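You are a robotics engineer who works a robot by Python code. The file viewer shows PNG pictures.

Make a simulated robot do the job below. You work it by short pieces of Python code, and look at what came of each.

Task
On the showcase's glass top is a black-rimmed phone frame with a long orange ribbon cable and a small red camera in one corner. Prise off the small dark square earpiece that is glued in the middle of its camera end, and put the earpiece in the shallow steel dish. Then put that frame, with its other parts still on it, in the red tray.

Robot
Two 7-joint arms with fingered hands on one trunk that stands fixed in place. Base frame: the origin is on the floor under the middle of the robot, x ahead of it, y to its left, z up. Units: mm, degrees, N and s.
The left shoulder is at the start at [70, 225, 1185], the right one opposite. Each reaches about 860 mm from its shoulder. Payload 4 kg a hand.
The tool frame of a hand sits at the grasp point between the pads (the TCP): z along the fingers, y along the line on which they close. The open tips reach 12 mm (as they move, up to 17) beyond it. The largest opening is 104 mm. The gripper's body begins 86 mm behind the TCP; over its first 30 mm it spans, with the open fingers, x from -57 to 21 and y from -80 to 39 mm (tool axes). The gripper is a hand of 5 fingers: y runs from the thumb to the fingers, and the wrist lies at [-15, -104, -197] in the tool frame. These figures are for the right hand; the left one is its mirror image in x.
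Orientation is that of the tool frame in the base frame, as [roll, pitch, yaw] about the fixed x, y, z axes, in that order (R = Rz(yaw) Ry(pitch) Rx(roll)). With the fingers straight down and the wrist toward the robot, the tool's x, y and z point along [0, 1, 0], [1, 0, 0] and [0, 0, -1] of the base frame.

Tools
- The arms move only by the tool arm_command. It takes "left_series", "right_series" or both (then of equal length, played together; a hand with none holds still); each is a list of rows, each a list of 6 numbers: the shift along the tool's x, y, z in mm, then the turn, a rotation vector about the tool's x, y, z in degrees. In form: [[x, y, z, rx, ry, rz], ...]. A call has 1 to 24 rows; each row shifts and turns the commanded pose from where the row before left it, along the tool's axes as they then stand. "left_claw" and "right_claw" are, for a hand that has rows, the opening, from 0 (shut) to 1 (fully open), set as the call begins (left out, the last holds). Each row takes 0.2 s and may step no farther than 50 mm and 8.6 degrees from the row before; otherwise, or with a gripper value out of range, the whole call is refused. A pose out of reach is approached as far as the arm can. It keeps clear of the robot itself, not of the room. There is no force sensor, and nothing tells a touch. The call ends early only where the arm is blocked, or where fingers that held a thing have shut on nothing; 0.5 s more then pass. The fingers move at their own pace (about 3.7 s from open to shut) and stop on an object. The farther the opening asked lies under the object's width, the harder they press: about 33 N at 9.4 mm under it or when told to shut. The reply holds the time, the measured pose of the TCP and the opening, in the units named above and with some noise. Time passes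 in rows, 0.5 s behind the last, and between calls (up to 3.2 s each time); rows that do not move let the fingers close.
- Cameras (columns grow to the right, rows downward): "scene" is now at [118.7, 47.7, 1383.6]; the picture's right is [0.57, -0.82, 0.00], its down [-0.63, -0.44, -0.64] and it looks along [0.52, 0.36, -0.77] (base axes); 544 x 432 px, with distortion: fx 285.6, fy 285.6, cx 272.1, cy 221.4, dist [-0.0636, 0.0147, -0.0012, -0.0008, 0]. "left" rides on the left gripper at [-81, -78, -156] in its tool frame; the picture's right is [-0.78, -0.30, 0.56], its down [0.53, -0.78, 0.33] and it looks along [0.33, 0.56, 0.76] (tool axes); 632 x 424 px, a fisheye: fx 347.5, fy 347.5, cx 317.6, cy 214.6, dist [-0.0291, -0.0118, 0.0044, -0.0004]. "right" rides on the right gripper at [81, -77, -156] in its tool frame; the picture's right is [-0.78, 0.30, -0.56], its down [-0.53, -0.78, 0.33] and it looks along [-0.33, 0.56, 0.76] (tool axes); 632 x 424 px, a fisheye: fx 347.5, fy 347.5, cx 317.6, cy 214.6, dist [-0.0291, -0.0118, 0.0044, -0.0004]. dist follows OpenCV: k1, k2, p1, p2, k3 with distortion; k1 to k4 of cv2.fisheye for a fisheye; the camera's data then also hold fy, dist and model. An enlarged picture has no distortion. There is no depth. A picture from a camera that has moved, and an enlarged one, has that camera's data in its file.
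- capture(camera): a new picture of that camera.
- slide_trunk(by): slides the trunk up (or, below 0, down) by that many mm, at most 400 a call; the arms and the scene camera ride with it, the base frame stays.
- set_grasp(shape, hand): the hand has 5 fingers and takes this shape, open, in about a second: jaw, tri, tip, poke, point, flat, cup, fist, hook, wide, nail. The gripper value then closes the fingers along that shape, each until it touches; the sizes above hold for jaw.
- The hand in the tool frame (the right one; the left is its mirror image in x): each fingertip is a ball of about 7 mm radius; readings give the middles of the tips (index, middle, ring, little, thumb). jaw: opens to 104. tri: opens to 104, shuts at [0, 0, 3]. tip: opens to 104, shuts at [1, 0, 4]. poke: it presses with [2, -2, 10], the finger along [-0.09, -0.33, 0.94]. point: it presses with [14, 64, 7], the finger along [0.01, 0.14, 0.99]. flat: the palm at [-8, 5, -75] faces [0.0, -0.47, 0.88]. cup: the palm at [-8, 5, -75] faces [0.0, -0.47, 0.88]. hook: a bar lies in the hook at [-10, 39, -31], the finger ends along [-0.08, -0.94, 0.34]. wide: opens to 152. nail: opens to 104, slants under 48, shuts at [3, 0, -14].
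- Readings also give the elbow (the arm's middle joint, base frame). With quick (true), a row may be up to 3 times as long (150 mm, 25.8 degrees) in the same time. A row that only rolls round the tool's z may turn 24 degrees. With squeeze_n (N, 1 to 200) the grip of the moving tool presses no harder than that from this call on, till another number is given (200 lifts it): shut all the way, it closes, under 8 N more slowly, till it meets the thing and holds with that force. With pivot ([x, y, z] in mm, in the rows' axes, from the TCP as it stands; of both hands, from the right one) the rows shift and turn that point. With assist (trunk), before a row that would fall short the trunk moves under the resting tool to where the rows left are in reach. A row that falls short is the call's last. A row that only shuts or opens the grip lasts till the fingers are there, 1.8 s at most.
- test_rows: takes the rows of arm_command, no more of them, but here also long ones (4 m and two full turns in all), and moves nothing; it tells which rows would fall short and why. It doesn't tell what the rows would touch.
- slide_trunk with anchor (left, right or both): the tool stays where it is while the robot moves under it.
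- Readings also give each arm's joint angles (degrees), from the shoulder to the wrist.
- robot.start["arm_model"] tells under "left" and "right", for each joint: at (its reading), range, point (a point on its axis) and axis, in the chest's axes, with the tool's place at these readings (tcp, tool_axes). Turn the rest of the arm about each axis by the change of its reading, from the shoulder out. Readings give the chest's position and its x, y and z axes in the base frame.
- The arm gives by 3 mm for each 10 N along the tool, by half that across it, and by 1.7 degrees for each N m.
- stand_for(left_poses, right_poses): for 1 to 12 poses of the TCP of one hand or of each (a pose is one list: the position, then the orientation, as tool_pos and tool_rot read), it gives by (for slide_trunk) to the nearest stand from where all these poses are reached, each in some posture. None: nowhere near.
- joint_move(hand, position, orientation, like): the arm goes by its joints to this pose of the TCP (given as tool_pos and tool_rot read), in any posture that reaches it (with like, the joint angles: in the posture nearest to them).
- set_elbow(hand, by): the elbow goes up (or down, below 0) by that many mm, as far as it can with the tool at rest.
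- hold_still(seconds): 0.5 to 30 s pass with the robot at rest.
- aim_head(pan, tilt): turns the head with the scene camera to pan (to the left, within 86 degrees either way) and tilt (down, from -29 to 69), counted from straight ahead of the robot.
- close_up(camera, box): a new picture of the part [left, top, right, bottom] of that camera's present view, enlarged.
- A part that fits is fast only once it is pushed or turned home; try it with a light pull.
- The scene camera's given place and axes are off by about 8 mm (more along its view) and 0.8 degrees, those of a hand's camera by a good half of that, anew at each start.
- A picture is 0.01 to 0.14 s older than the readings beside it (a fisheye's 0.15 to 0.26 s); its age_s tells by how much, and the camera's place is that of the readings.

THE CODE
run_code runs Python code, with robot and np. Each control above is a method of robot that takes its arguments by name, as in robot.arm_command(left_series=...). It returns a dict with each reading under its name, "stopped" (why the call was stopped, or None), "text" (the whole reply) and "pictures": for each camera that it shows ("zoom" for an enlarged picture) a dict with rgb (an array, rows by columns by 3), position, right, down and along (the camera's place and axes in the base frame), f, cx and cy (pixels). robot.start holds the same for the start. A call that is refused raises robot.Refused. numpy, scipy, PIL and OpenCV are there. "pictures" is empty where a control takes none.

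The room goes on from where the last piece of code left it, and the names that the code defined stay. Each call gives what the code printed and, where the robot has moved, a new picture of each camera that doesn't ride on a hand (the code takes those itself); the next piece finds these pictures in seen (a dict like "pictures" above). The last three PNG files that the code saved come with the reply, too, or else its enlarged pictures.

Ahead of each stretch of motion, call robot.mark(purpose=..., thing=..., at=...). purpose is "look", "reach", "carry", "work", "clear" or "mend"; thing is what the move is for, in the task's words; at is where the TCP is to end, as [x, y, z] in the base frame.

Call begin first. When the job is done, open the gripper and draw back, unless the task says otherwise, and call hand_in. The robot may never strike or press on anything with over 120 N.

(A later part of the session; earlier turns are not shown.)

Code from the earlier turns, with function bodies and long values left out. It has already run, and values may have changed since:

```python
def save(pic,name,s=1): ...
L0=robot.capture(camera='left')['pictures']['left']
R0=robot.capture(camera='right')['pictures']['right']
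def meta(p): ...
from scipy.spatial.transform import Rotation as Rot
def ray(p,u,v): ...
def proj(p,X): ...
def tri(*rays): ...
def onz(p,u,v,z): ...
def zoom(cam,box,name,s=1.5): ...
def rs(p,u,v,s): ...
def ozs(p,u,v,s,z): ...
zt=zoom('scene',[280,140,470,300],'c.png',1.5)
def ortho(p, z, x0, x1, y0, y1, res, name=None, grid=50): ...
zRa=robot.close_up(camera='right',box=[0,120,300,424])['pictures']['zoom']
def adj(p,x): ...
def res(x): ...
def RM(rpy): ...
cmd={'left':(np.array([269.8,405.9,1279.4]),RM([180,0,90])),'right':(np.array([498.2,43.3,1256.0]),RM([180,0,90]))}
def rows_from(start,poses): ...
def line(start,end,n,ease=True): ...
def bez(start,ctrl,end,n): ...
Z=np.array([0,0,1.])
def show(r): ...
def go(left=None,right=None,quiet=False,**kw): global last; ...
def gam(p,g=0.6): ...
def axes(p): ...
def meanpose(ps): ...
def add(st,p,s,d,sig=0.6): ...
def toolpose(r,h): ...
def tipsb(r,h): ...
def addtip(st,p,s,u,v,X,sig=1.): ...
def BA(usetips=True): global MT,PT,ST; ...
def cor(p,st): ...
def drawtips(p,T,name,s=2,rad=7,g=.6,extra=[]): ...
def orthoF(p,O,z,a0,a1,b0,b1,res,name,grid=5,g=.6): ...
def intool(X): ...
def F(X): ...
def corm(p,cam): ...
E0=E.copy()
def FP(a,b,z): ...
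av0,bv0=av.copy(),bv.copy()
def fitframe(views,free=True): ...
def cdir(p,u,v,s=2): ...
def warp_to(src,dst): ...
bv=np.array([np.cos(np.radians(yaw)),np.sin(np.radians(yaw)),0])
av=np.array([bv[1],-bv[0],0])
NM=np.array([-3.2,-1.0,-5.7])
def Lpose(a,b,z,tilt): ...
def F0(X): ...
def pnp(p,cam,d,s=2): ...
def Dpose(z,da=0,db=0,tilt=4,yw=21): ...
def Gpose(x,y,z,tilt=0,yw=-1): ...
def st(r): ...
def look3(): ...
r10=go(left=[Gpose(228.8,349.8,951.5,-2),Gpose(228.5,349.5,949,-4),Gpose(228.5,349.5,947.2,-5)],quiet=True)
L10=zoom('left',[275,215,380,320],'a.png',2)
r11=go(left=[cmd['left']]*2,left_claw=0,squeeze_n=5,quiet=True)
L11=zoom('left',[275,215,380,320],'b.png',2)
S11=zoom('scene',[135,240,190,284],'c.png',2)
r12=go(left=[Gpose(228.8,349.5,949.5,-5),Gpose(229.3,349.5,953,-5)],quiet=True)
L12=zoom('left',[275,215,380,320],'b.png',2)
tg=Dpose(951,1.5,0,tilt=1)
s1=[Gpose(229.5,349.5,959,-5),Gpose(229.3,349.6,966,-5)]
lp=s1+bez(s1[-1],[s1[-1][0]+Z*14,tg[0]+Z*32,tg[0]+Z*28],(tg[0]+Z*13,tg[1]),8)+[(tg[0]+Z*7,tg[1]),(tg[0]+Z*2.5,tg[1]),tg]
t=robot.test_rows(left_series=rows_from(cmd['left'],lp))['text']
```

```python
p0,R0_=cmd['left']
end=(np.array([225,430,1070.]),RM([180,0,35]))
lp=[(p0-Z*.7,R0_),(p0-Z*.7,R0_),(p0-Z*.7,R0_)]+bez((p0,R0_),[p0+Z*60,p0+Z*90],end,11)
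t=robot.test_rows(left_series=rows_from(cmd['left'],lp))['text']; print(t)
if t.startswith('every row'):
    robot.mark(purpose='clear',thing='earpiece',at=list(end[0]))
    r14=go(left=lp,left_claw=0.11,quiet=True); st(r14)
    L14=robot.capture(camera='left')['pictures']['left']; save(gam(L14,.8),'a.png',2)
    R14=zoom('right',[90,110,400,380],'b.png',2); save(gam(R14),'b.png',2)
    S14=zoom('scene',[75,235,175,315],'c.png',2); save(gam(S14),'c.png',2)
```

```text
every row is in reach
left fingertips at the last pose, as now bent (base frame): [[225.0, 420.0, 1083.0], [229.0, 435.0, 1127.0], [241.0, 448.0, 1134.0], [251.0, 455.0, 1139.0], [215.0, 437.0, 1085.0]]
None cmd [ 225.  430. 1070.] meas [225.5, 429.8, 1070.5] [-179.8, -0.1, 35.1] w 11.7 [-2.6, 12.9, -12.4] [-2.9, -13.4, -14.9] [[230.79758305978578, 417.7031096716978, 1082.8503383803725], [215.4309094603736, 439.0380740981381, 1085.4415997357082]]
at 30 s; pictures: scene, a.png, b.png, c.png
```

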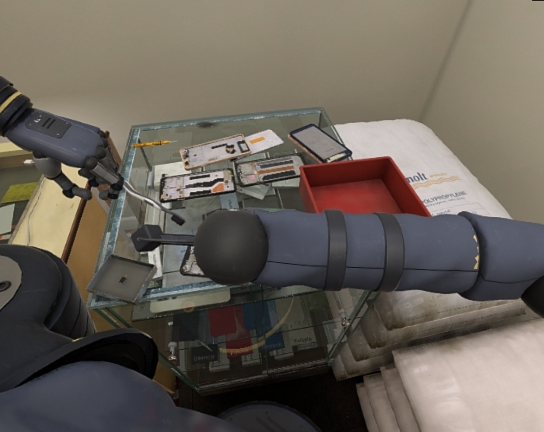

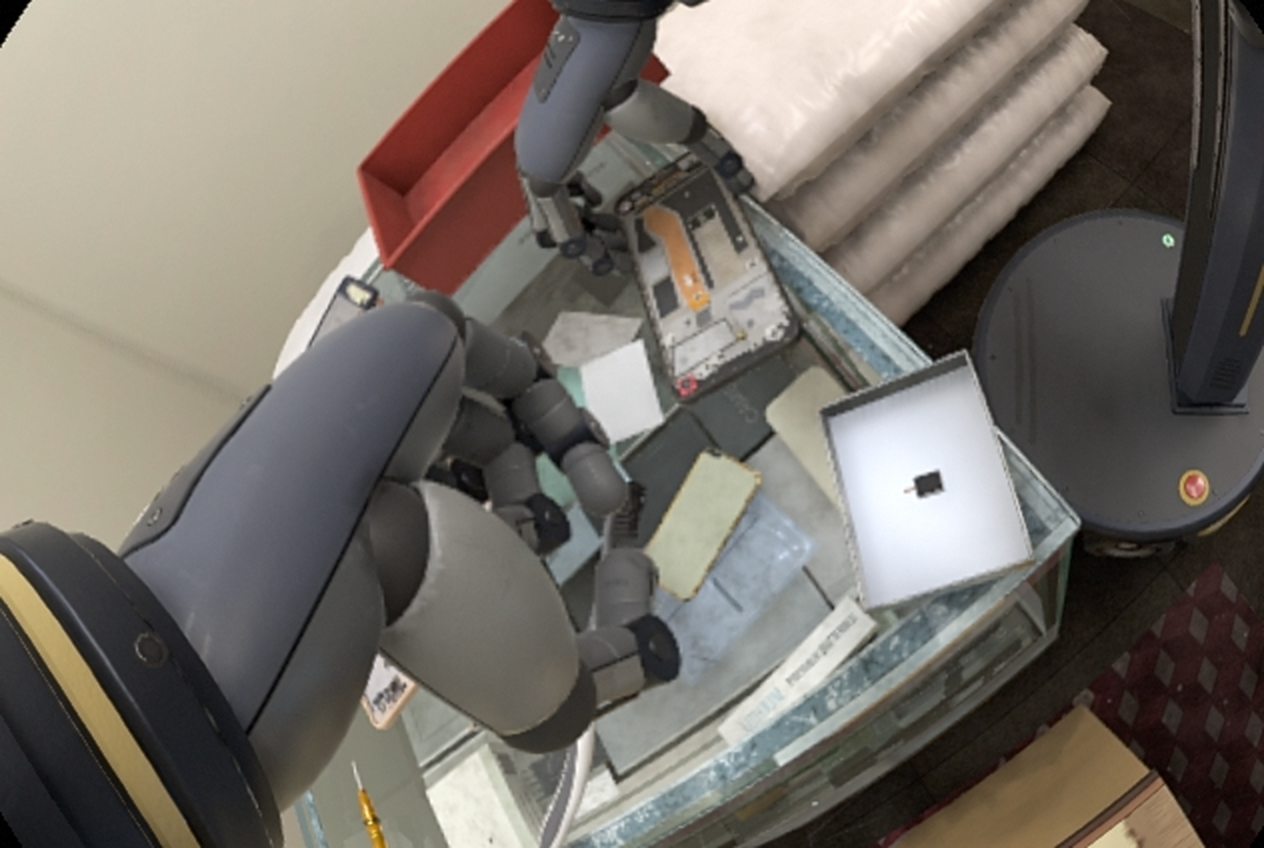

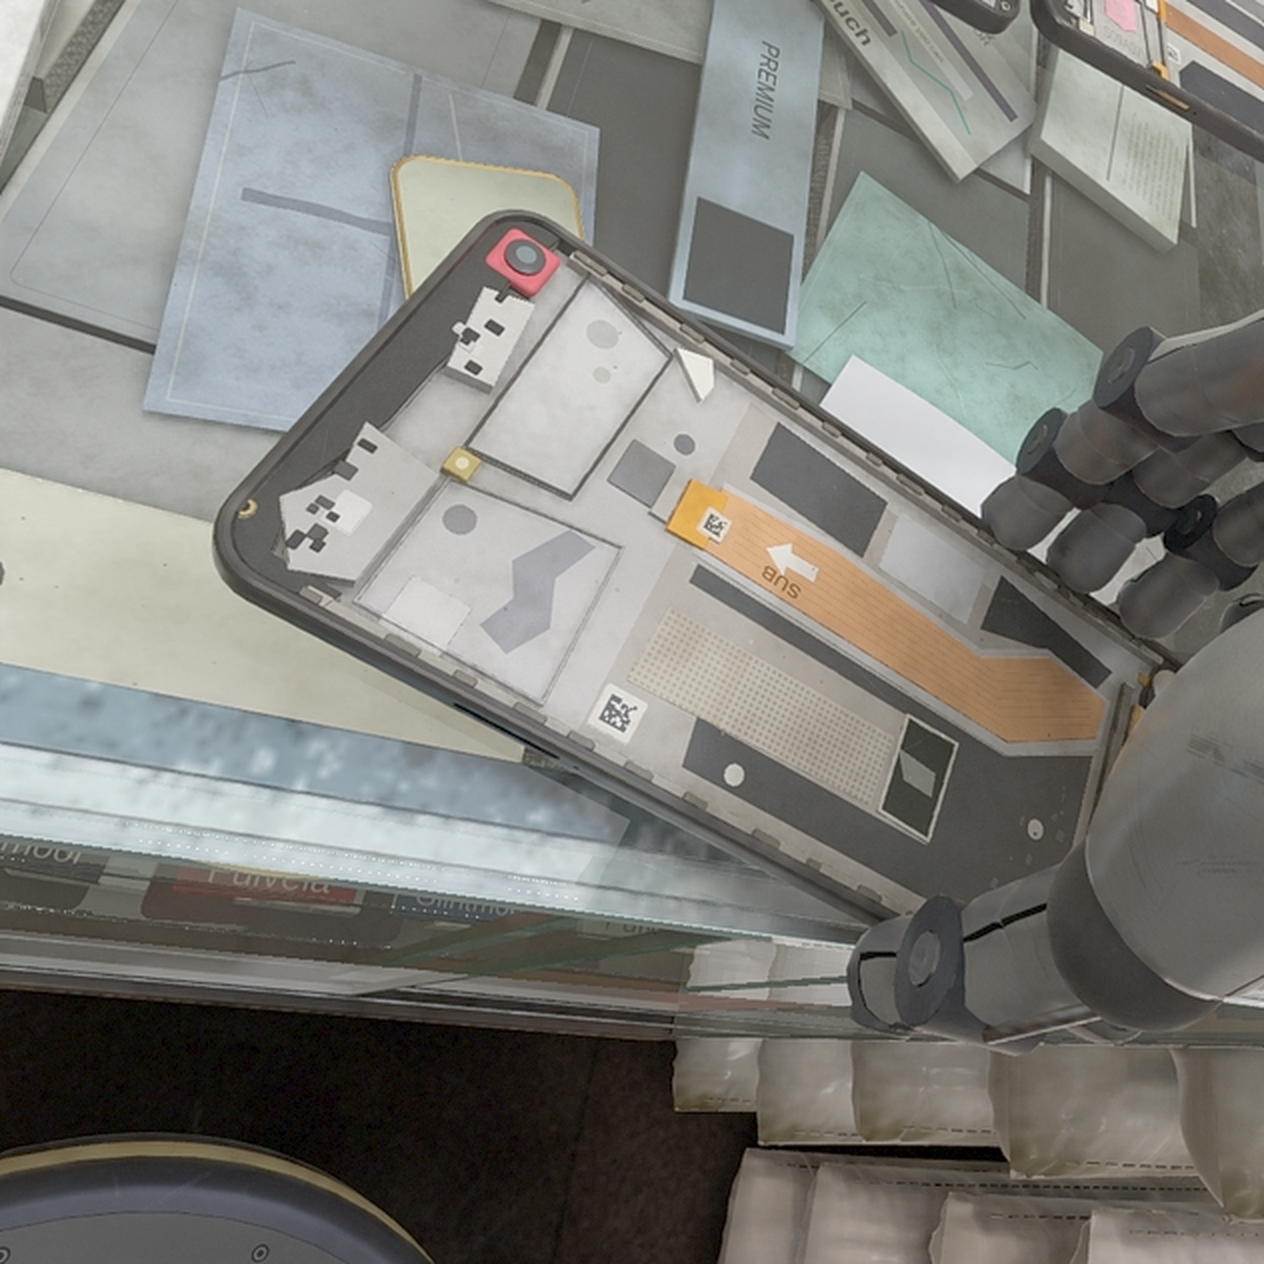

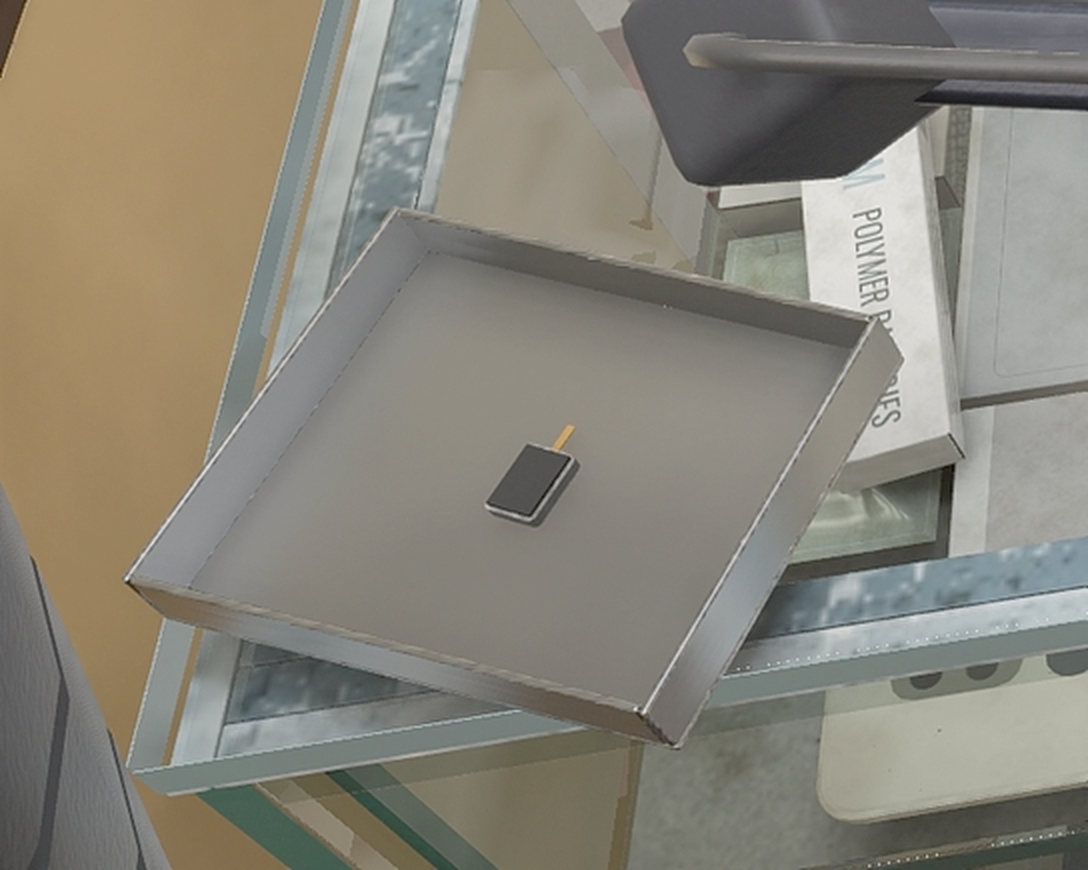

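```python
a_,b_,c_=cor(L0,'L0'),cor(R0,'R0'),cor(zt,'S0')
TC=[]
for a,b,c in [((668,165),(109,302),(102,116)),((690,42),(318,268),(455,76)),((884,48),(407,532),(723,455)),((897,188),(197,611),(255,528))]:
    X,e=tri(rs(a_,*a,1.5),rs(b_,*b,1.5),rs(c_,*c,1.5)); TC.append(X); print(X,e)
TC=np.array(TC); tc=TC.mean(0); sv=(TC[1]-TC[0]+TC[2]-TC[3])/2; lv=(TC[0]-TC[3]+TC[1]-TC[2])/2
print(tc,sv,lv,np.linalg.norm(sv),np.linalg.norm(lv),np.degrees(np.arctan2(lv[1],lv[0])),np.degrees(np.arctan2(sv[1],sv[0])))
print('floor corner',tri(rs(c_,423,160,1.5),rs(b_,303,294,1.5),rs(a_,706,73,1.5)))
print('outer bottom',ozs(c_,232,602,1.5,947.5),ozs(c_,657,532,1.5,947.5))
av_,bv_=av.copy(),bv.copy()
ang=(np.arctan2(lv[1],lv[0])+np.arctan2(sv[1],sv[0])+np.pi/2)/2
bv=np.array([np.cos(ang),np.sin(ang),0]); av=np.array([bv[1],-bv[0],0]); ta,tb=av.copy(),bv.copy()
orthoF(cor(zRa,'R0'),tc,950,-130,130,-150,150,.3,'a.png',10); orthoF(c_,tc,950,-130,130,-150,150,.3,'b.png',10); orthoF(cor(zRa,'R0'),tc,tc[2],-130,130,-150,150,.3,'c.png',10)
av,bv=av_,bv_
dR=dict(dot1=(1036,829),dot2=(734,774),circ=(460,519),circ2=(685,444),gold=(462,463),qr=(714,524),qr3=(617,712),lens=(525,256),brass=(246,508),bc2=(682,765))
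xf=fitframe([(corm(R14,'right'),2,dR)])
def frameT(x,P):
    P=np.atleast_2d(np.array(P,float)); Q=np.outer(P[:,0],av0)+np.outer(P[:,1],bv0)+np.outer(P[:,2]-E0[2],Z)
    return E0+x[:3]+Rot.from_rotvec(np.radians(x[3]*av0+x[4]*bv0+x[5]*Z)).apply(Q)
CR=Rot.from_matrix(RM(robot.start['right_tool_rot']).inv().as_matrix()@axes(R0).as_matrix())
def frame_in_tool(pic,x):
    Rt=axes(pic)*CR.inv(); pt=np.array(pic['position'])-Rt.apply([81,-77,-156])
    return Rt.inv().apply(frameT(x,[[69,3.4,947.6],[-11,3.4,947.6],[149,3.4,947.6],[69,-33,947.6],[69,40,947.6]])-pt)
FT=frame_in_tool(R14,xf); print(FT)
```

```text
[ 528.14  252.48 1007.79] [0.89, 0.57, 0.49]
[ 662.78  119.05 1006.82] [1.57, 1.48, 0.93]
[ 488.81  -49.37 1012.81] [2.06, 1.94, 1.07]
[ 358.04   83.32 1010.32] [0.77, 0.68, 0.79]
[ 509.44  101.37 1009.44] [ 132.7  -133.06    0.76] [172.03 168.79  -4.26] 187.92289640131963 241.04794138801506 44.45553041962982 -45.075623783618326
floor corner (array([659.95, 116.78, 951.51]), [0.55, 0.6, 0.57])
outer bottom [360.18  82.91 947.5 ] [493.92 -52.09 947.5 ]
x [ 0.3  -0.22 -0.67 -0.12 -0.39 -1.73] shift ab 0.33698395072415255 0.15146866654995803 rms 0.6725528719023133
[[ 31.36  -4.43  13.3 ]
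 [111.31  -2.3   13.62]
 [-48.59  -6.56  12.98]
 [ 32.33 -40.78  11.92]
 [ 30.38  32.12  14.69]]
at 30 s; pictures: a.png, b.png, c.png
```

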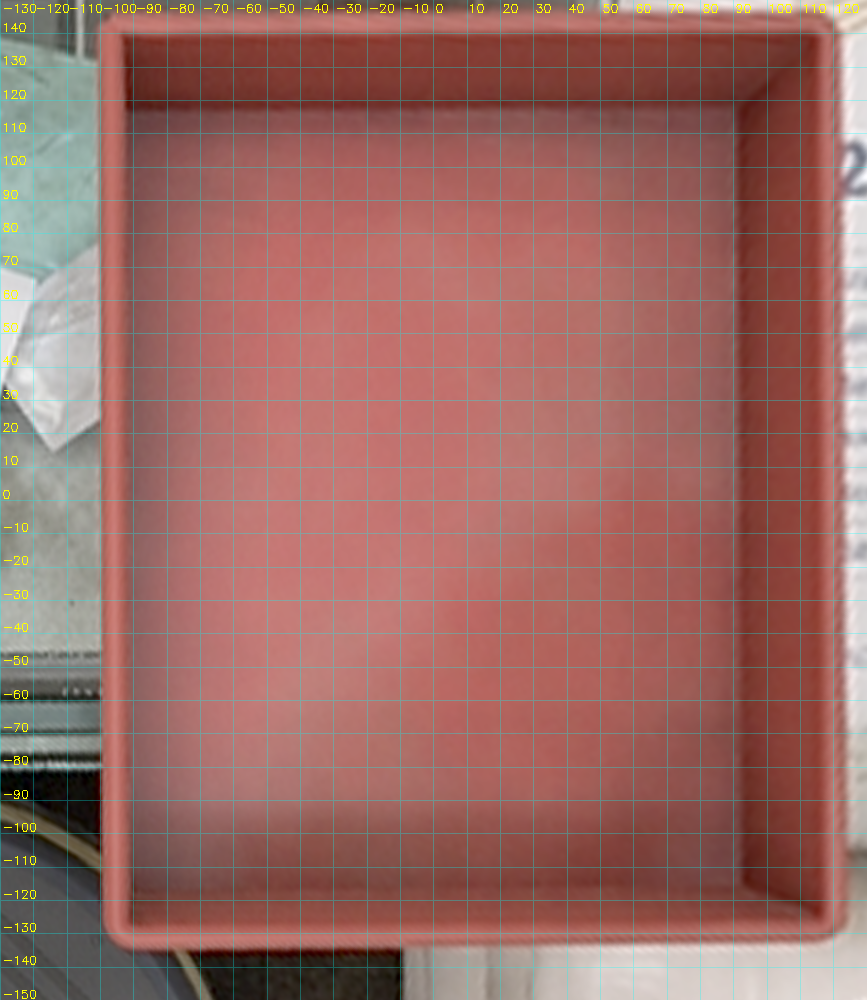

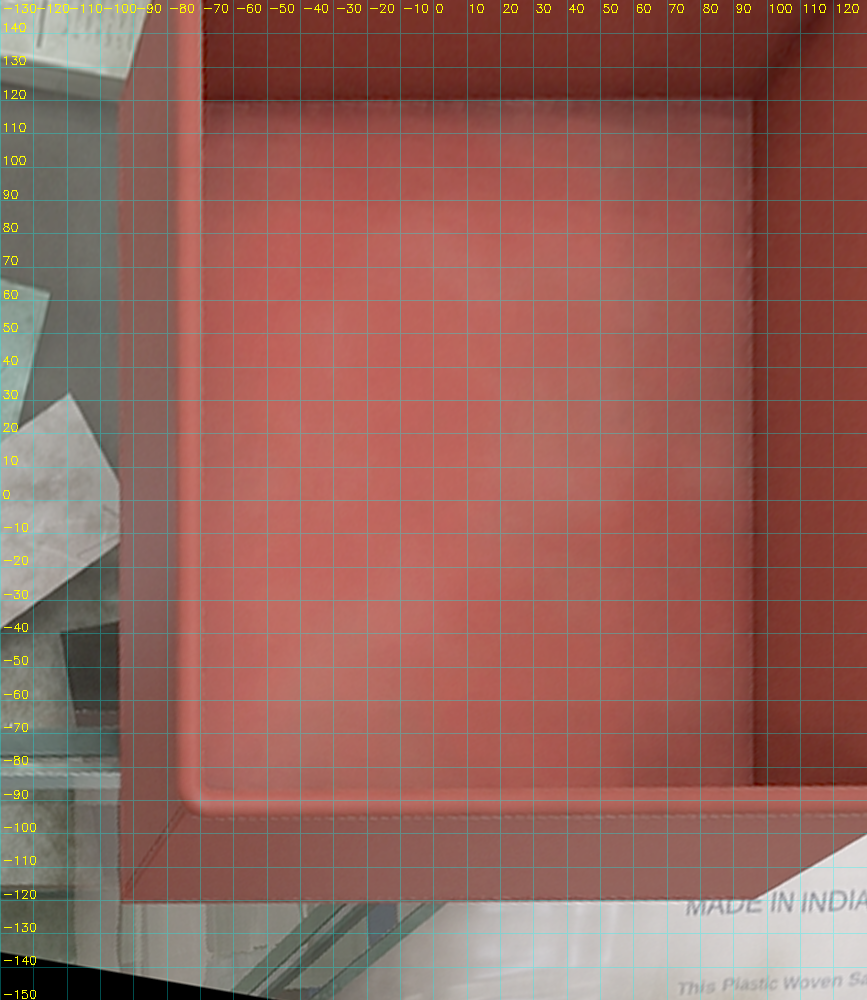

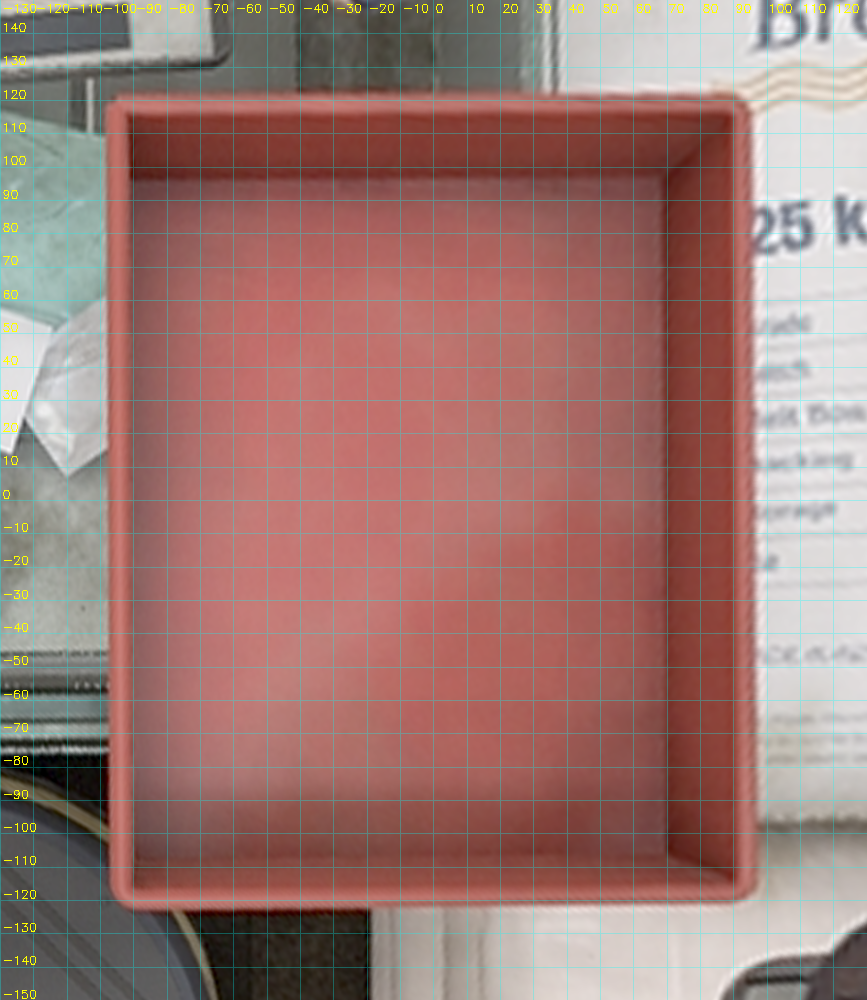

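```python
FC=FT[0].copy()
def Tpose(z,da=-2,db=15,tilt=-2.0,yw=None,pitch=0):
    yw=np.degrees(ang)+90+1.5 if yw is None else yw
    R=RM([180,0,yw])*Rot.from_rotvec([np.radians(tilt),np.radians(pitch),0]); return (np.array([tc[0],tc[1],z])+ta*da+tb*db-R.apply(FC),R)
tg=Tpose(952); print(tg[0],[( (tg[0]+tg[1].apply(f)-tc)@ta,(tg[0]+tg[1].apply(f)-tc)@tb,(tg[0]+tg[1].apply(f))[2]) for f in FT])
p0,R0_=cmd['right']
print(robot.test_rows(right_series=rows_from(cmd['right'],[(p0+Z*90,R0_),Tpose(1040),tg]))['text'])
robot.mark(purpose='carry',thing='phone frame',at=list(tg[0]))
def sr(r): print(r['stopped'],'cmd',cmd['right'][0],'meas',r['right_tool_pos'],r['right_tool_rot'],'w',r['right_gripper_width'],r['right_fingertips'],r['right_joint angles'],r['right_elbow'])
r15=go(right=[(p0+Z*h,R0_) for h in (2,4.5,7.5,11)],quiet=True); sr(r15)
L15=zoom('left',[250,40,420,215],'a.png',2); save(gam(L15),'a.png',2)
R15=zoom('right',[90,110,400,380],'b.png',2); save(gam(R15),'b.png',2)
```

```text
[544.07  94.49 965.44] [(np.float64(-1.9999999999999987), np.float64(15.000000000000025), np.float64(952.0)), (np.float64(-81.97980757229205), np.float64(15.045557864332114), np.float64(951.7544288695125)), (np.float64(77.97980757229216), np.float64(14.954442135667987), np.float64(952.2455711304874)), (np.float64(-2.0210723502036627), np.float64(-21.39081179780418), np.float64(952.1118814231827)), (np.float64(-1.9788118676522546), np.float64(51.59076131317681), np.float64(951.8875038437229))]
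every row is in reach
right fingertips at the last pose, as now bent (base frame): [[565.0, 125.0, 966.0], [578.0, 113.0, 966.0], [587.0, 100.0, 970.0], [598.0, 88.0, 982.0], [511.0, 60.0, 964.0]]
None cmd [323.88 229.33 968.3 ] meas [325.4, 231.1, 971.2] [178.2, 0.0, 120.1] w 65.3 [[6.2, 32.4, 4.4], [-11.0, 35.4, 3.6], [-26.6, 26.2, -0.3], [-42.4, 29.9, -12.3], [-1.2, -43.2, 3.7]] [87.0, -16.3, -92.2, 104.9, -132.0, 90.3, -88.7] [382.1, -109.0, 1173.1]
at 32 s; pictures: scene, a.png, b.png
```

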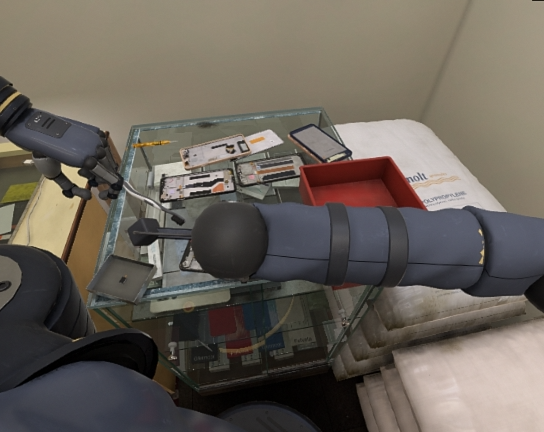

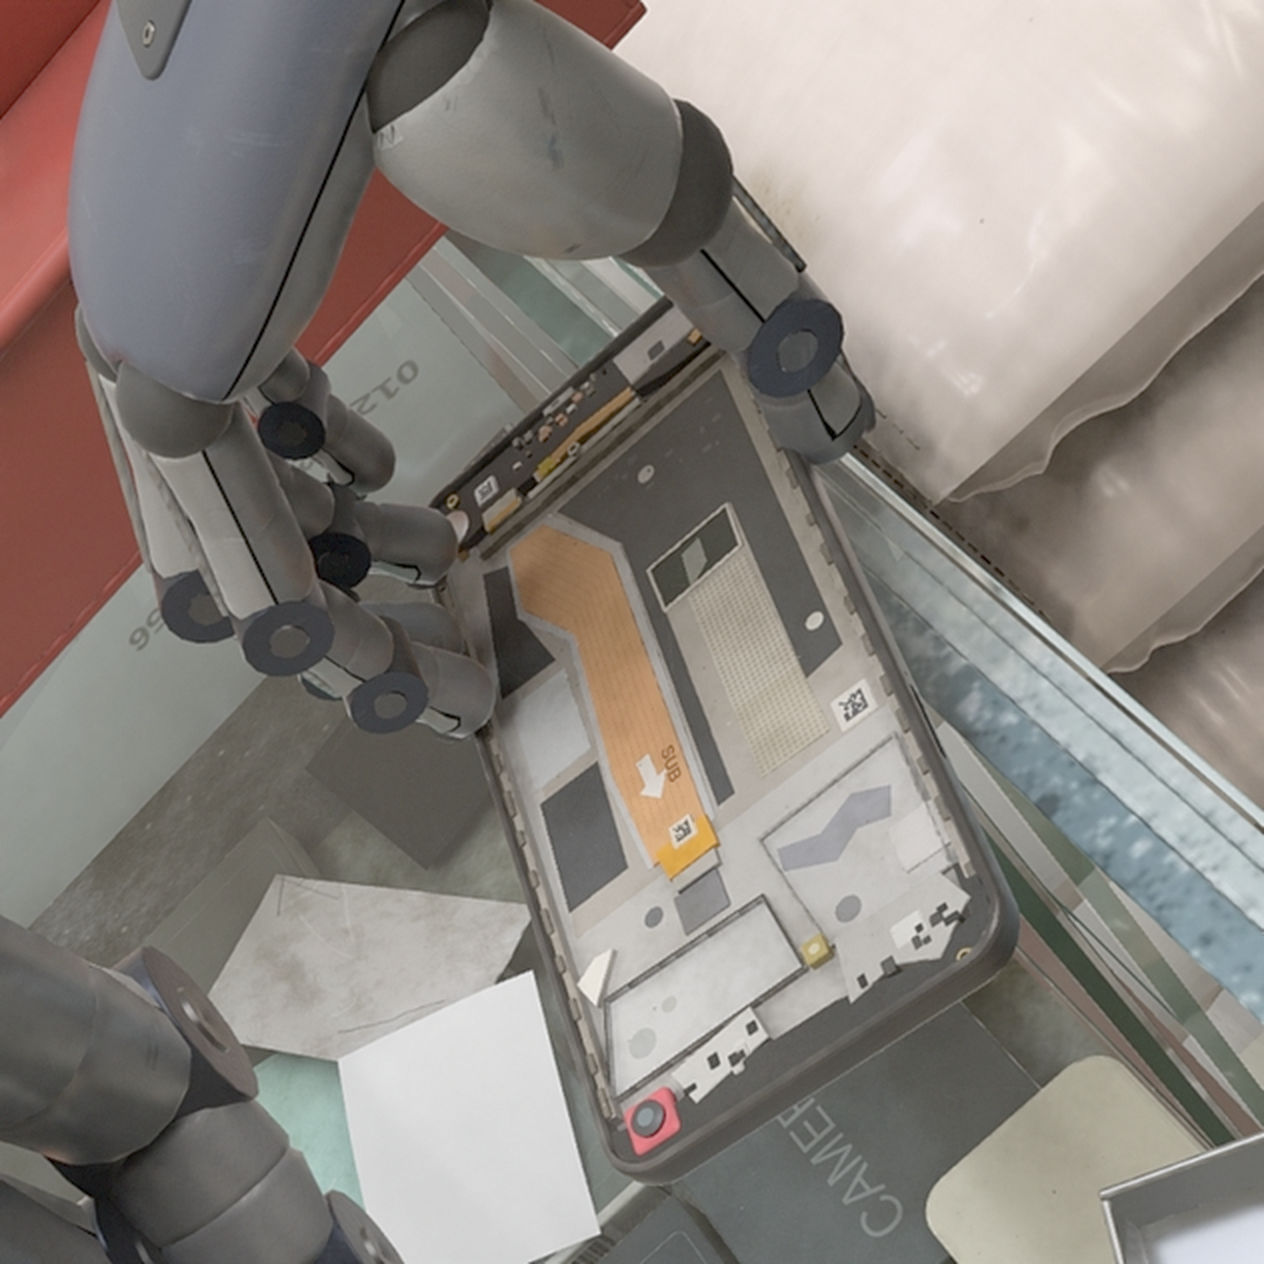

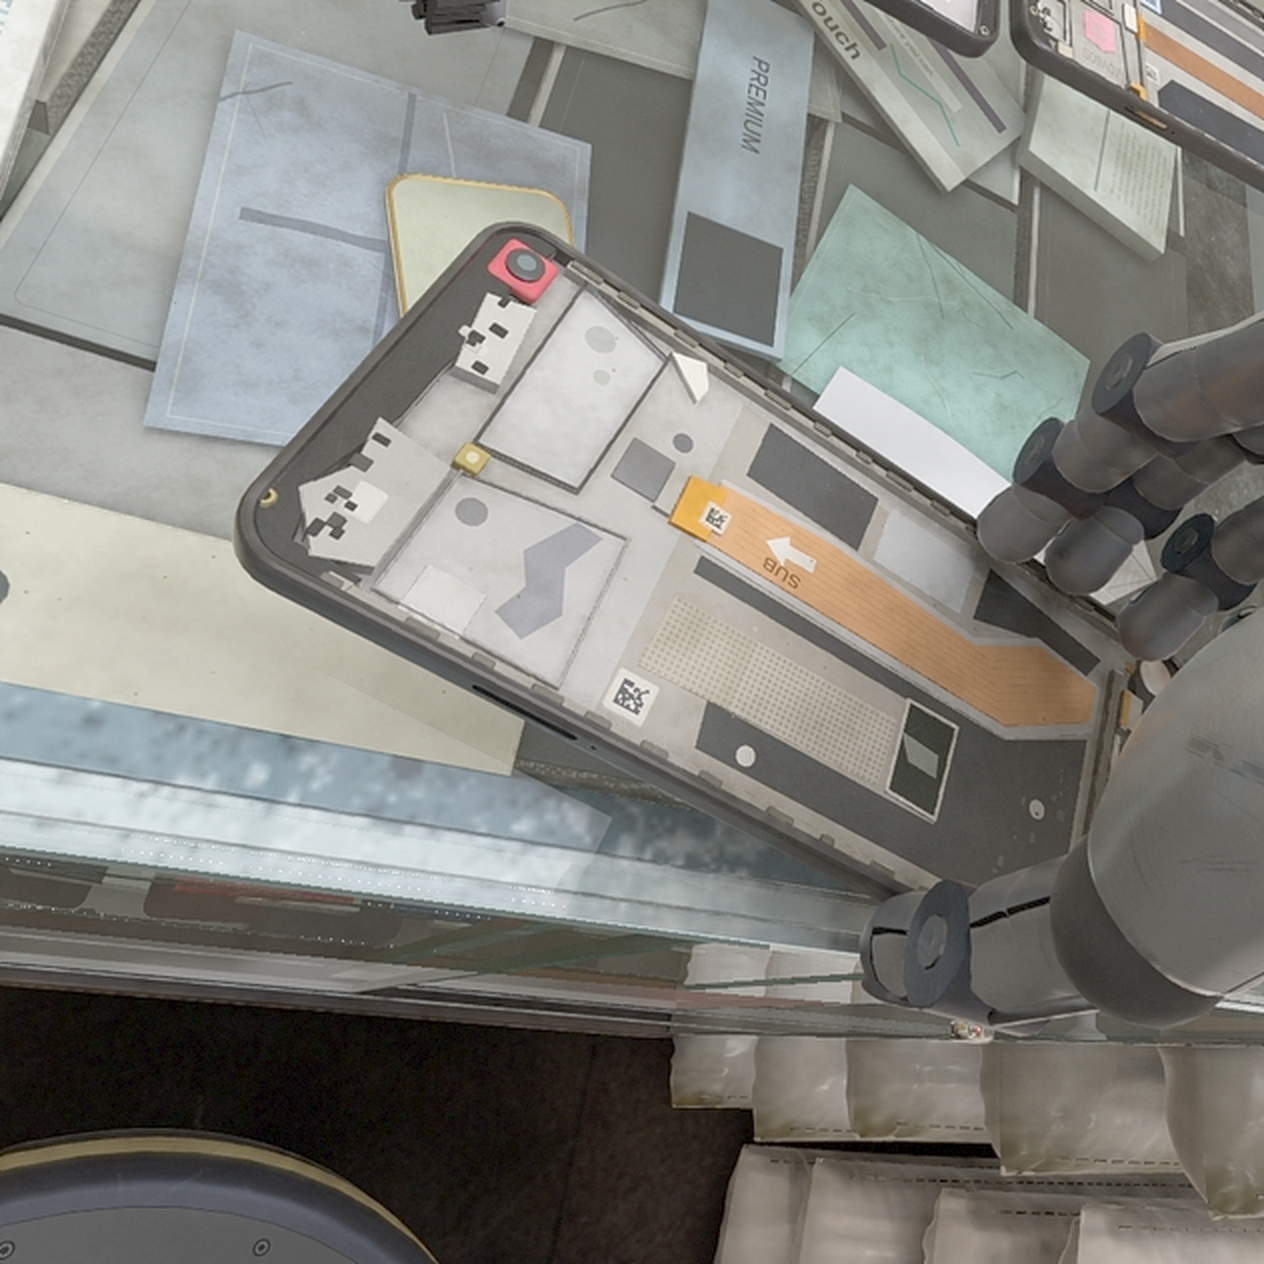

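```python
dR=dict(dot1=(1037,809),dot2=(745,756),circ=(471,512),circ2=(683,443),gold=(471,457),qr=(715,517),qr3=(631,695),lens=(525,264),brass=(267,495),bc2=(695,746))
dL=dict(dot1=(646,473),dot2=(814,621),circ=(848,908),circ2=(654,916),gold=(814,948),qr=(683,830),qr3=(853,704),qr2=(486,489),brass2=(452,500),lens=(649,1116),screw=(574,449))
vR=(corm(R15,'right'),2,dR); vL=(corm(L15,'left'),2,dL)
for v in ([vR],[vL],[vR,vL]):
    xf=fitframe(v); print(frameT(xf,[[-5,-30,947.6],[-5,37,947.6],[143,-30,947.6],[143,37,947.6]])[:,2])
xf=fitframe([vR])
def inframe(x,X):
    Q=Rot.from_rotvec(np.radians(x[3]*av0+x[4]*bv0+x[5]*Z)).inv().apply(np.atleast_2d(X)-E0-x[:3]); return np.stack([Q@av0,Q@bv0,Q[:,2]+E0[2]],1)
print(inframe(xf,tipsb(r15,'right')))
xl=fitframe([vL])
def rayF(x,p,u,v):
    o,d=rs(p,u,v,2); A=inframe(x,[o,o+d]); return A[0],A[1]-A[0]
for n,a,b in [('index',(456,697),(1013,526)),('ring',(422,545),(1158,620)),('thumb',(823,413),(912,945))]:
    print(n,tri(rayF(xl,vL[0],*a),rayF(xf,vR[0],*b)))
S15=zoom('scene',[165,235,225,290],'a.png',2); save(gam(S15),'a.png',2)
L15b=zoom('left',[285,95,335,150],'b.png',2); save(gam(L15b,.5),'b.png',2)
R15b=zoom('right',[290,190,390,260],'c.png',2); save(gam(R15b,.5),'c.png',2)
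```

```text
x [ 2.94  0.82  6.06 -5.49 -0.46 -1.01] shift ab 0.769072751223163 2.955449877105852 rms 0.7698831494632894
[956.51 950.11 957.84 951.43]
x [ 6.12 -1.47  6.17 -4.98 -0.56 -0.73] shift ab 4.349998762957842 4.546863165035102 rms 0.5985868634338878
[956.35 950.54 957.87 952.06]
x [ 2.48  0.42  9.16 -4.12 -0.24 -0.4 ] shift ab 0.8796278684462927 2.3524404072204077 rms 5.6956779560371285
[958.91 954.09 959.57 954.76]
x [ 2.94  0.82  6.06 -5.49 -0.46 -1.01] shift ab 0.769072751223163 2.955449877105852 rms 0.7698831494632894
[[ 93.72  35.85 964.4 ]
 [110.87  39.   965.44]
 [126.64  29.63 968.03]
 [142.49  32.04 980.28]
 [102.26 -39.08 955.44]]
x [ 6.12 -1.47  6.17 -4.98 -0.56 -0.73] shift ab 4.349998762957842 4.546863165035102 rms 0.5985868634338878
index (array([ 92.96,  37.36, 962.45]), [0.37, 0.39])
ring (array([125.26,  32.43, 968.  ]), [0.91, 0.92])
thumb (array([ 99.48, -39.44, 954.63]), [0.58, 0.59])
at 32 s; pictures: a.png, b.png, c.png
```

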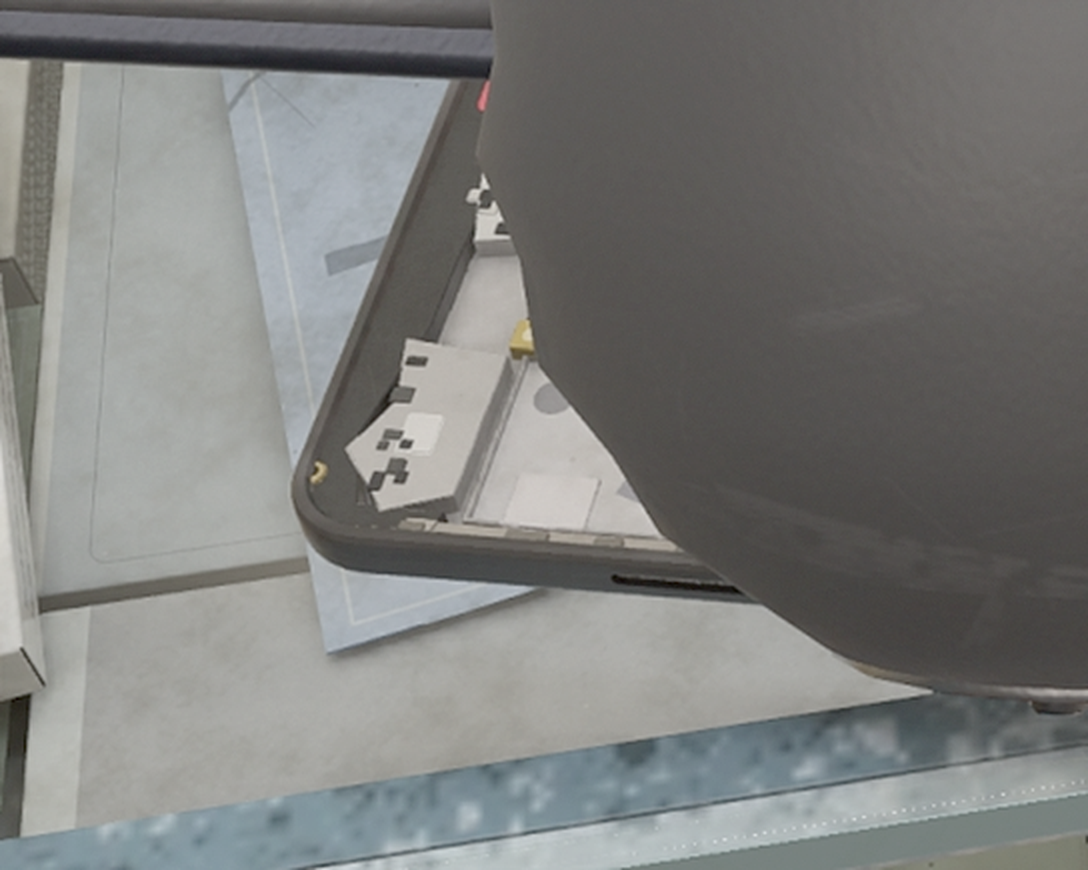

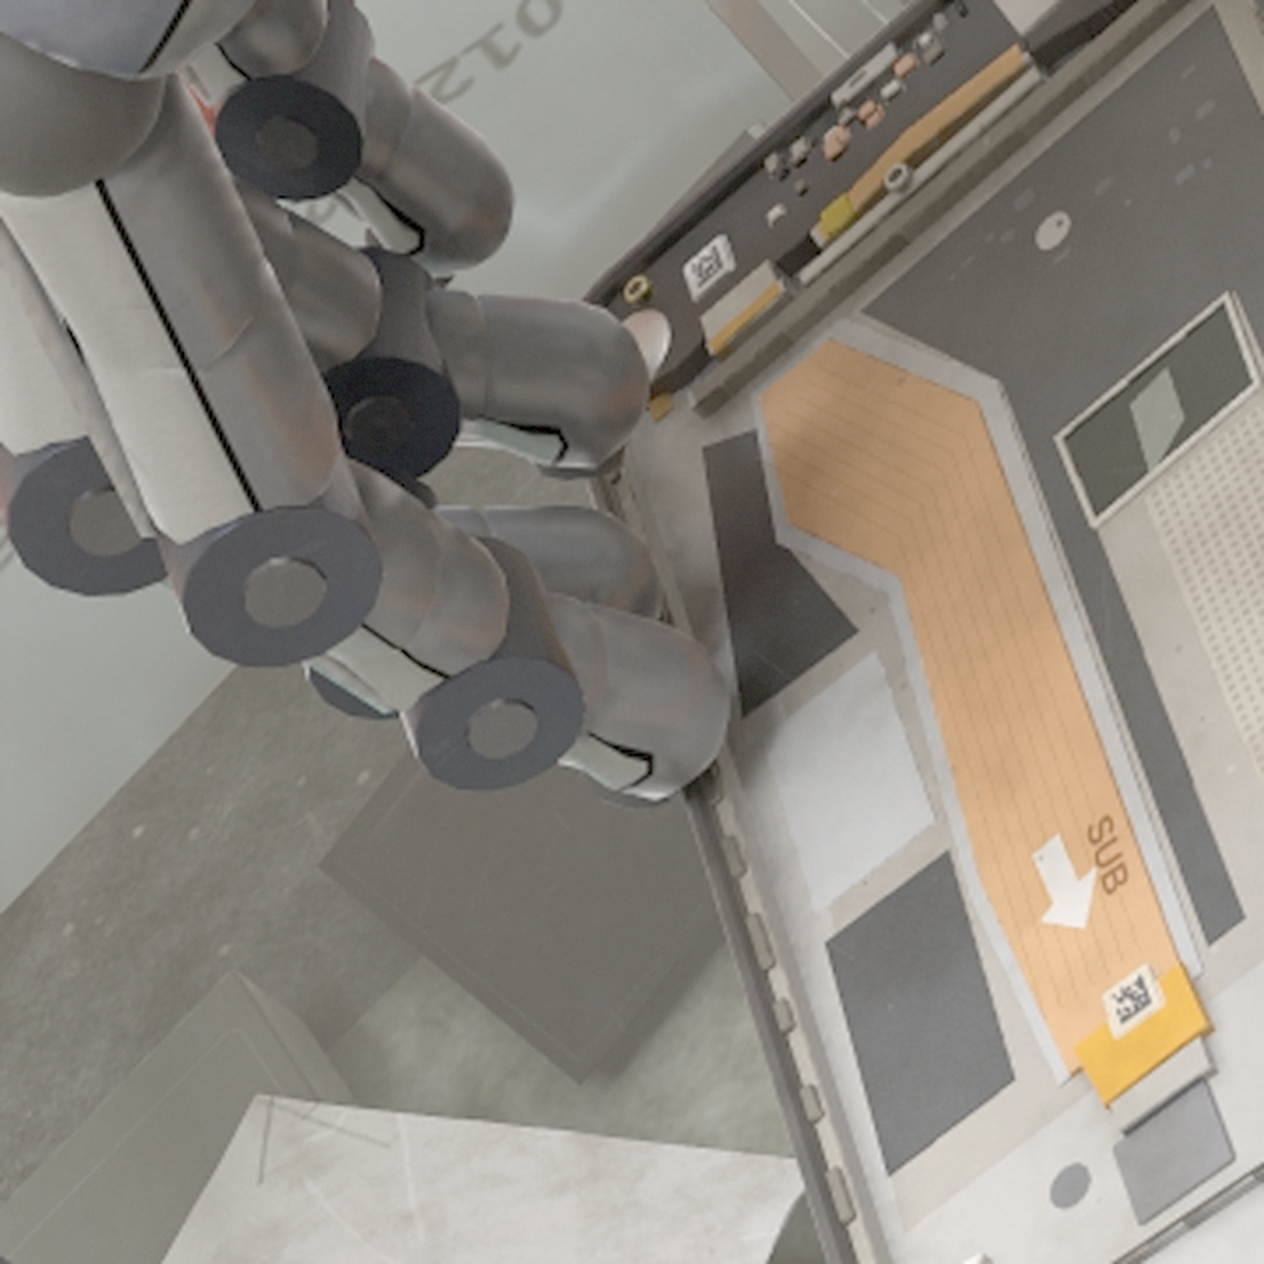

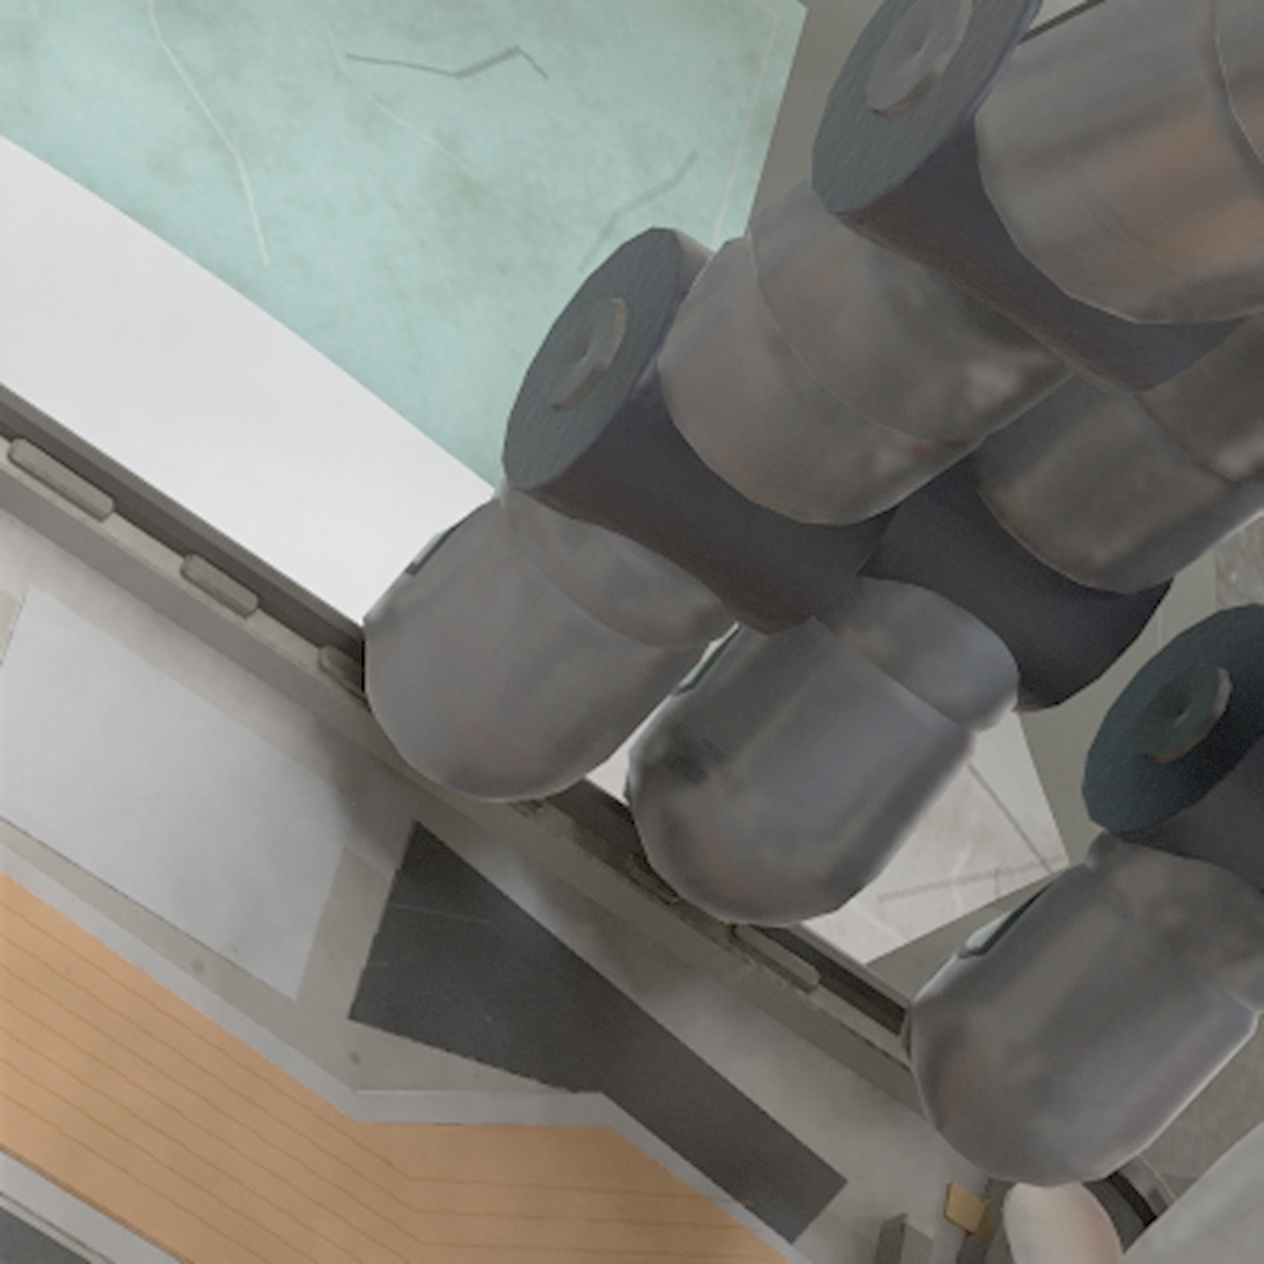

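```python
lq,rq=corm(L15b,'left'),corm(R15b,'right')
for n,a,b in [('index DIP',(503,727),(595,352)),('index ball',(657,698),(492,672)),('index PIP',(286,592),(912,50)),('ring DIP',(380,425),(1183,715)),('ring ball',(578,372),(1040,1052)),('mid ball',(590,577),(758,797)),('index plate',(653,757),(408,573)),('ring plate',(567,435),(962,952))]:
    print(n,tri(rayF(xl,lq,*a),rayF(xf,rq,*b)))
for u,v in [(600,795),(655,806),(672,797)]:
    o,d=rayF(xl,lq,u,v); print([o+d*(a-o[0])/d[0] for a in (88,90,93)])
print('thumb IP',tri(rayF(xl,vL[0],797,350),rayF(xf,vR[0],927,941)))
print('thumb ball',tri(rayF(xl,vL[0],823,418),rayF(xf,vR[0],908,945)))
xs2=fitframe([(corm(S15,'scene'),2,dict(brass=(314,471),p2b=(406,338),p2tip=(345,448),p2c=(380,510),blk=(416,360))),vR])
print(frameT(xs2,[[-5,-30,947.6],[-5,37,947.6],[143,-30,947.6],[143,37,947.6]])[:,2])
```

```text
index DIP (array([ 85.04,  41.98, 977.62]), [0.4, 0.41])
index ball (array([ 92.21,  35.36, 963.19]), [0.38, 0.39])
index PIP (array([  82.56,   41.75, 1002.85]), [0.36, 0.38])
ring DIP (array([120.53,  43.44, 980.04]), [0.55, 0.57])
ring ball (array([124.31,  30.56, 968.12]), [0.53, 0.55])
mid ball (array([107.59,  37.28, 964.48]), [0.44, 0.46])
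index plate (array([ 86.01,  36.85, 964.04]), [0.37, 0.38])
ring plate (array([118.78,  33.24, 968.14]), [0.55, 0.56])
[array([ 88.  ,  43.81, 962.49]), array([ 90.  ,  44.83, 960.69]), array([ 93.  ,  46.36, 957.98])]
[array([ 88.  ,  41.75, 957.76]), array([ 90.  ,  42.76, 955.92]), array([ 93.  ,  44.26, 953.17])]
[array([ 88.  ,  40.18, 957.36]), array([ 90.  ,  41.18, 955.52]), array([ 93.  ,  42.67, 952.76])]
thumb IP (array([ 90.22, -45.34, 975.82]), [0.38, 0.39])
thumb ball (array([ 99.47, -39.09, 953.63]), [0.42, 0.43])
x [ 2.01  0.62  7.59 -5.67 -0.18 -0.74] shift ab 0.47674437135083736 2.0493490101774716 rms 1.9486386063109074
[958.17 951.55 958.72 952.1 ]
at 32 s; pictures: none, as the robot has not moved
```

```python
cmd['right']=(np.array([325.5,231.5,971.3]),RM([178.1,0,120.1]))
nrm=np.array([1,1,0])/np.sqrt(2); edge=497.5/np.sqrt(2)
xn=(xf+xs2)/2
cn=frameT(xn,[[69,3.4,947.6]])[0]; print(cn,cn@nrm-edge)
Rn=Rot.from_rotvec(np.radians(xn[3]*av0+xn[4]*bv0+xn[5]*Z))
for yw in (-61,-52,-45):
    R=RM([180,0,yw])*Rot.from_rotvec([np.radians(2),0,0]); c=np.array([298,248,959.])
    R2_=RM([180,0,-45])*Rot.from_rotvec([np.radians(2),0,0])
    path=[(c+Z*70,R),(c,R),(c+Z*90,R),(np.array([519,113,1050.]),R2_),(np.array([519,113,962.]),R2_)]
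    print(yw,robot.test_rows(left_series=rows_from(cmd['left'],path))['text'])
print(robot.stand_for(left_poses=[[298,248,959,180,0,-55],[298,248,1050,180,0,-55],[519,113,1050,180,0,-45],[519,113,962,180,0,-45]])['text'])
print(robot.stand_for(left_poses=[[298,248,959,180,0,-55],[298,248,1050,180,0,-55],[519,113,1050,180,0,45],[519,113,962,180,0,45]])['text'])
```

```text
[308.44 257.71 954.57] 48.54143121775917
-61 left hand would fall short: row 3 (row 3: the arm would meet the other arm; short by 6.0 mm and 0.0 degrees; another posture of the arm reaches the last pose; with assist the robot looks for a place from which the rows are in reach)
left fingertips at the last pose, as now bent (base frame): [[506.0, 104.0, 975.0], [526.0, 107.0, 1009.0], [539.0, 97.0, 1017.0], [548.0, 89.0, 1024.0], [524.0, 122.0, 978.0]]
-52 every row is in reach
left fingertips at the last pose, as now bent (base frame): [[506.0, 104.0, 975.0], [526.0, 107.0, 1009.0], [539.0, 97.0, 1017.0], [548.0, 89.0, 1024.0], [524.0, 122.0, 978.0]]
-45 every row is in reach
left fingertips at the last pose, as now bent (base frame): [[506.0, 104.0, 975.0], [526.0, 107.0, 1009.0], [539.0, 97.0, 1018.0], [548.0, 89.0, 1025.0], [524.0, 122.0, 978.0]]
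by: 0.0
by: 0.0
at 32 s; pictures: scene
```

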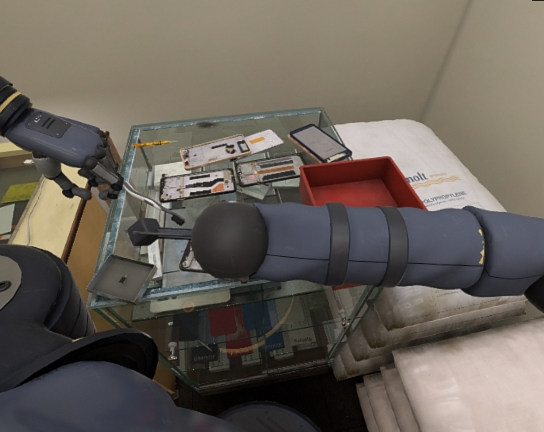

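```python
ct=cn-nrm*(cn@nrm-edge-35.5); ct[2]=947.8
Rt=Rot.from_rotvec(np.radians(4.5)*Z)
dRot=Rt*Rn.inv()
p0,R0_=cmd['right']
tg=(ct+dRot.apply(p0-cn),dRot*R0_); print(tg[0],tg[1].as_euler('xyz',degrees=True))
rp=line(cmd['right'],tg,6)
t=robot.test_rows(right_series=rows_from(cmd['right'],rp))['text']; print(t)
if t.startswith('every row'):
    robot.mark(purpose='mend',thing='phone frame',at=list(tg[0]))
    r16=go(right=rp,quiet=True); sr(r16)
    L16=zoom('left',[260,40,430,215],'a.png',2); save(gam(L16),'a.png',2)
    R16=zoom('right',[90,110,400,380],'b.png',2); save(gam(R16),'b.png',2)
```

```text
[317.38 222.98 964.46] [172.52  -0.29 125.49]
every row is in reach
right fingertips at the last pose, as now bent (base frame): [[340.0, 246.0, 965.0], [353.0, 234.0, 965.0], [354.0, 215.0, 968.0], [365.0, 203.0, 980.0], [283.0, 196.0, 955.0]]
None cmd [317.38 222.98 964.46] meas [316.8, 222.5, 964.3] [172.7, -0.3, 125.3] w 65.4 [[6.2, 32.4, 4.4], [-11.0, 35.4, 3.6], [-26.6, 27.1, -0.4], [-42.4, 29.9, -12.3], [-1.2, -43.2, 3.7]] [83.3, -13.2, -93.6, 111.8, -141.2, 90.1, -90.2] [384.4, -130.7, 1147.9]
at 33 s; pictures: scene, a.png, b.png
```

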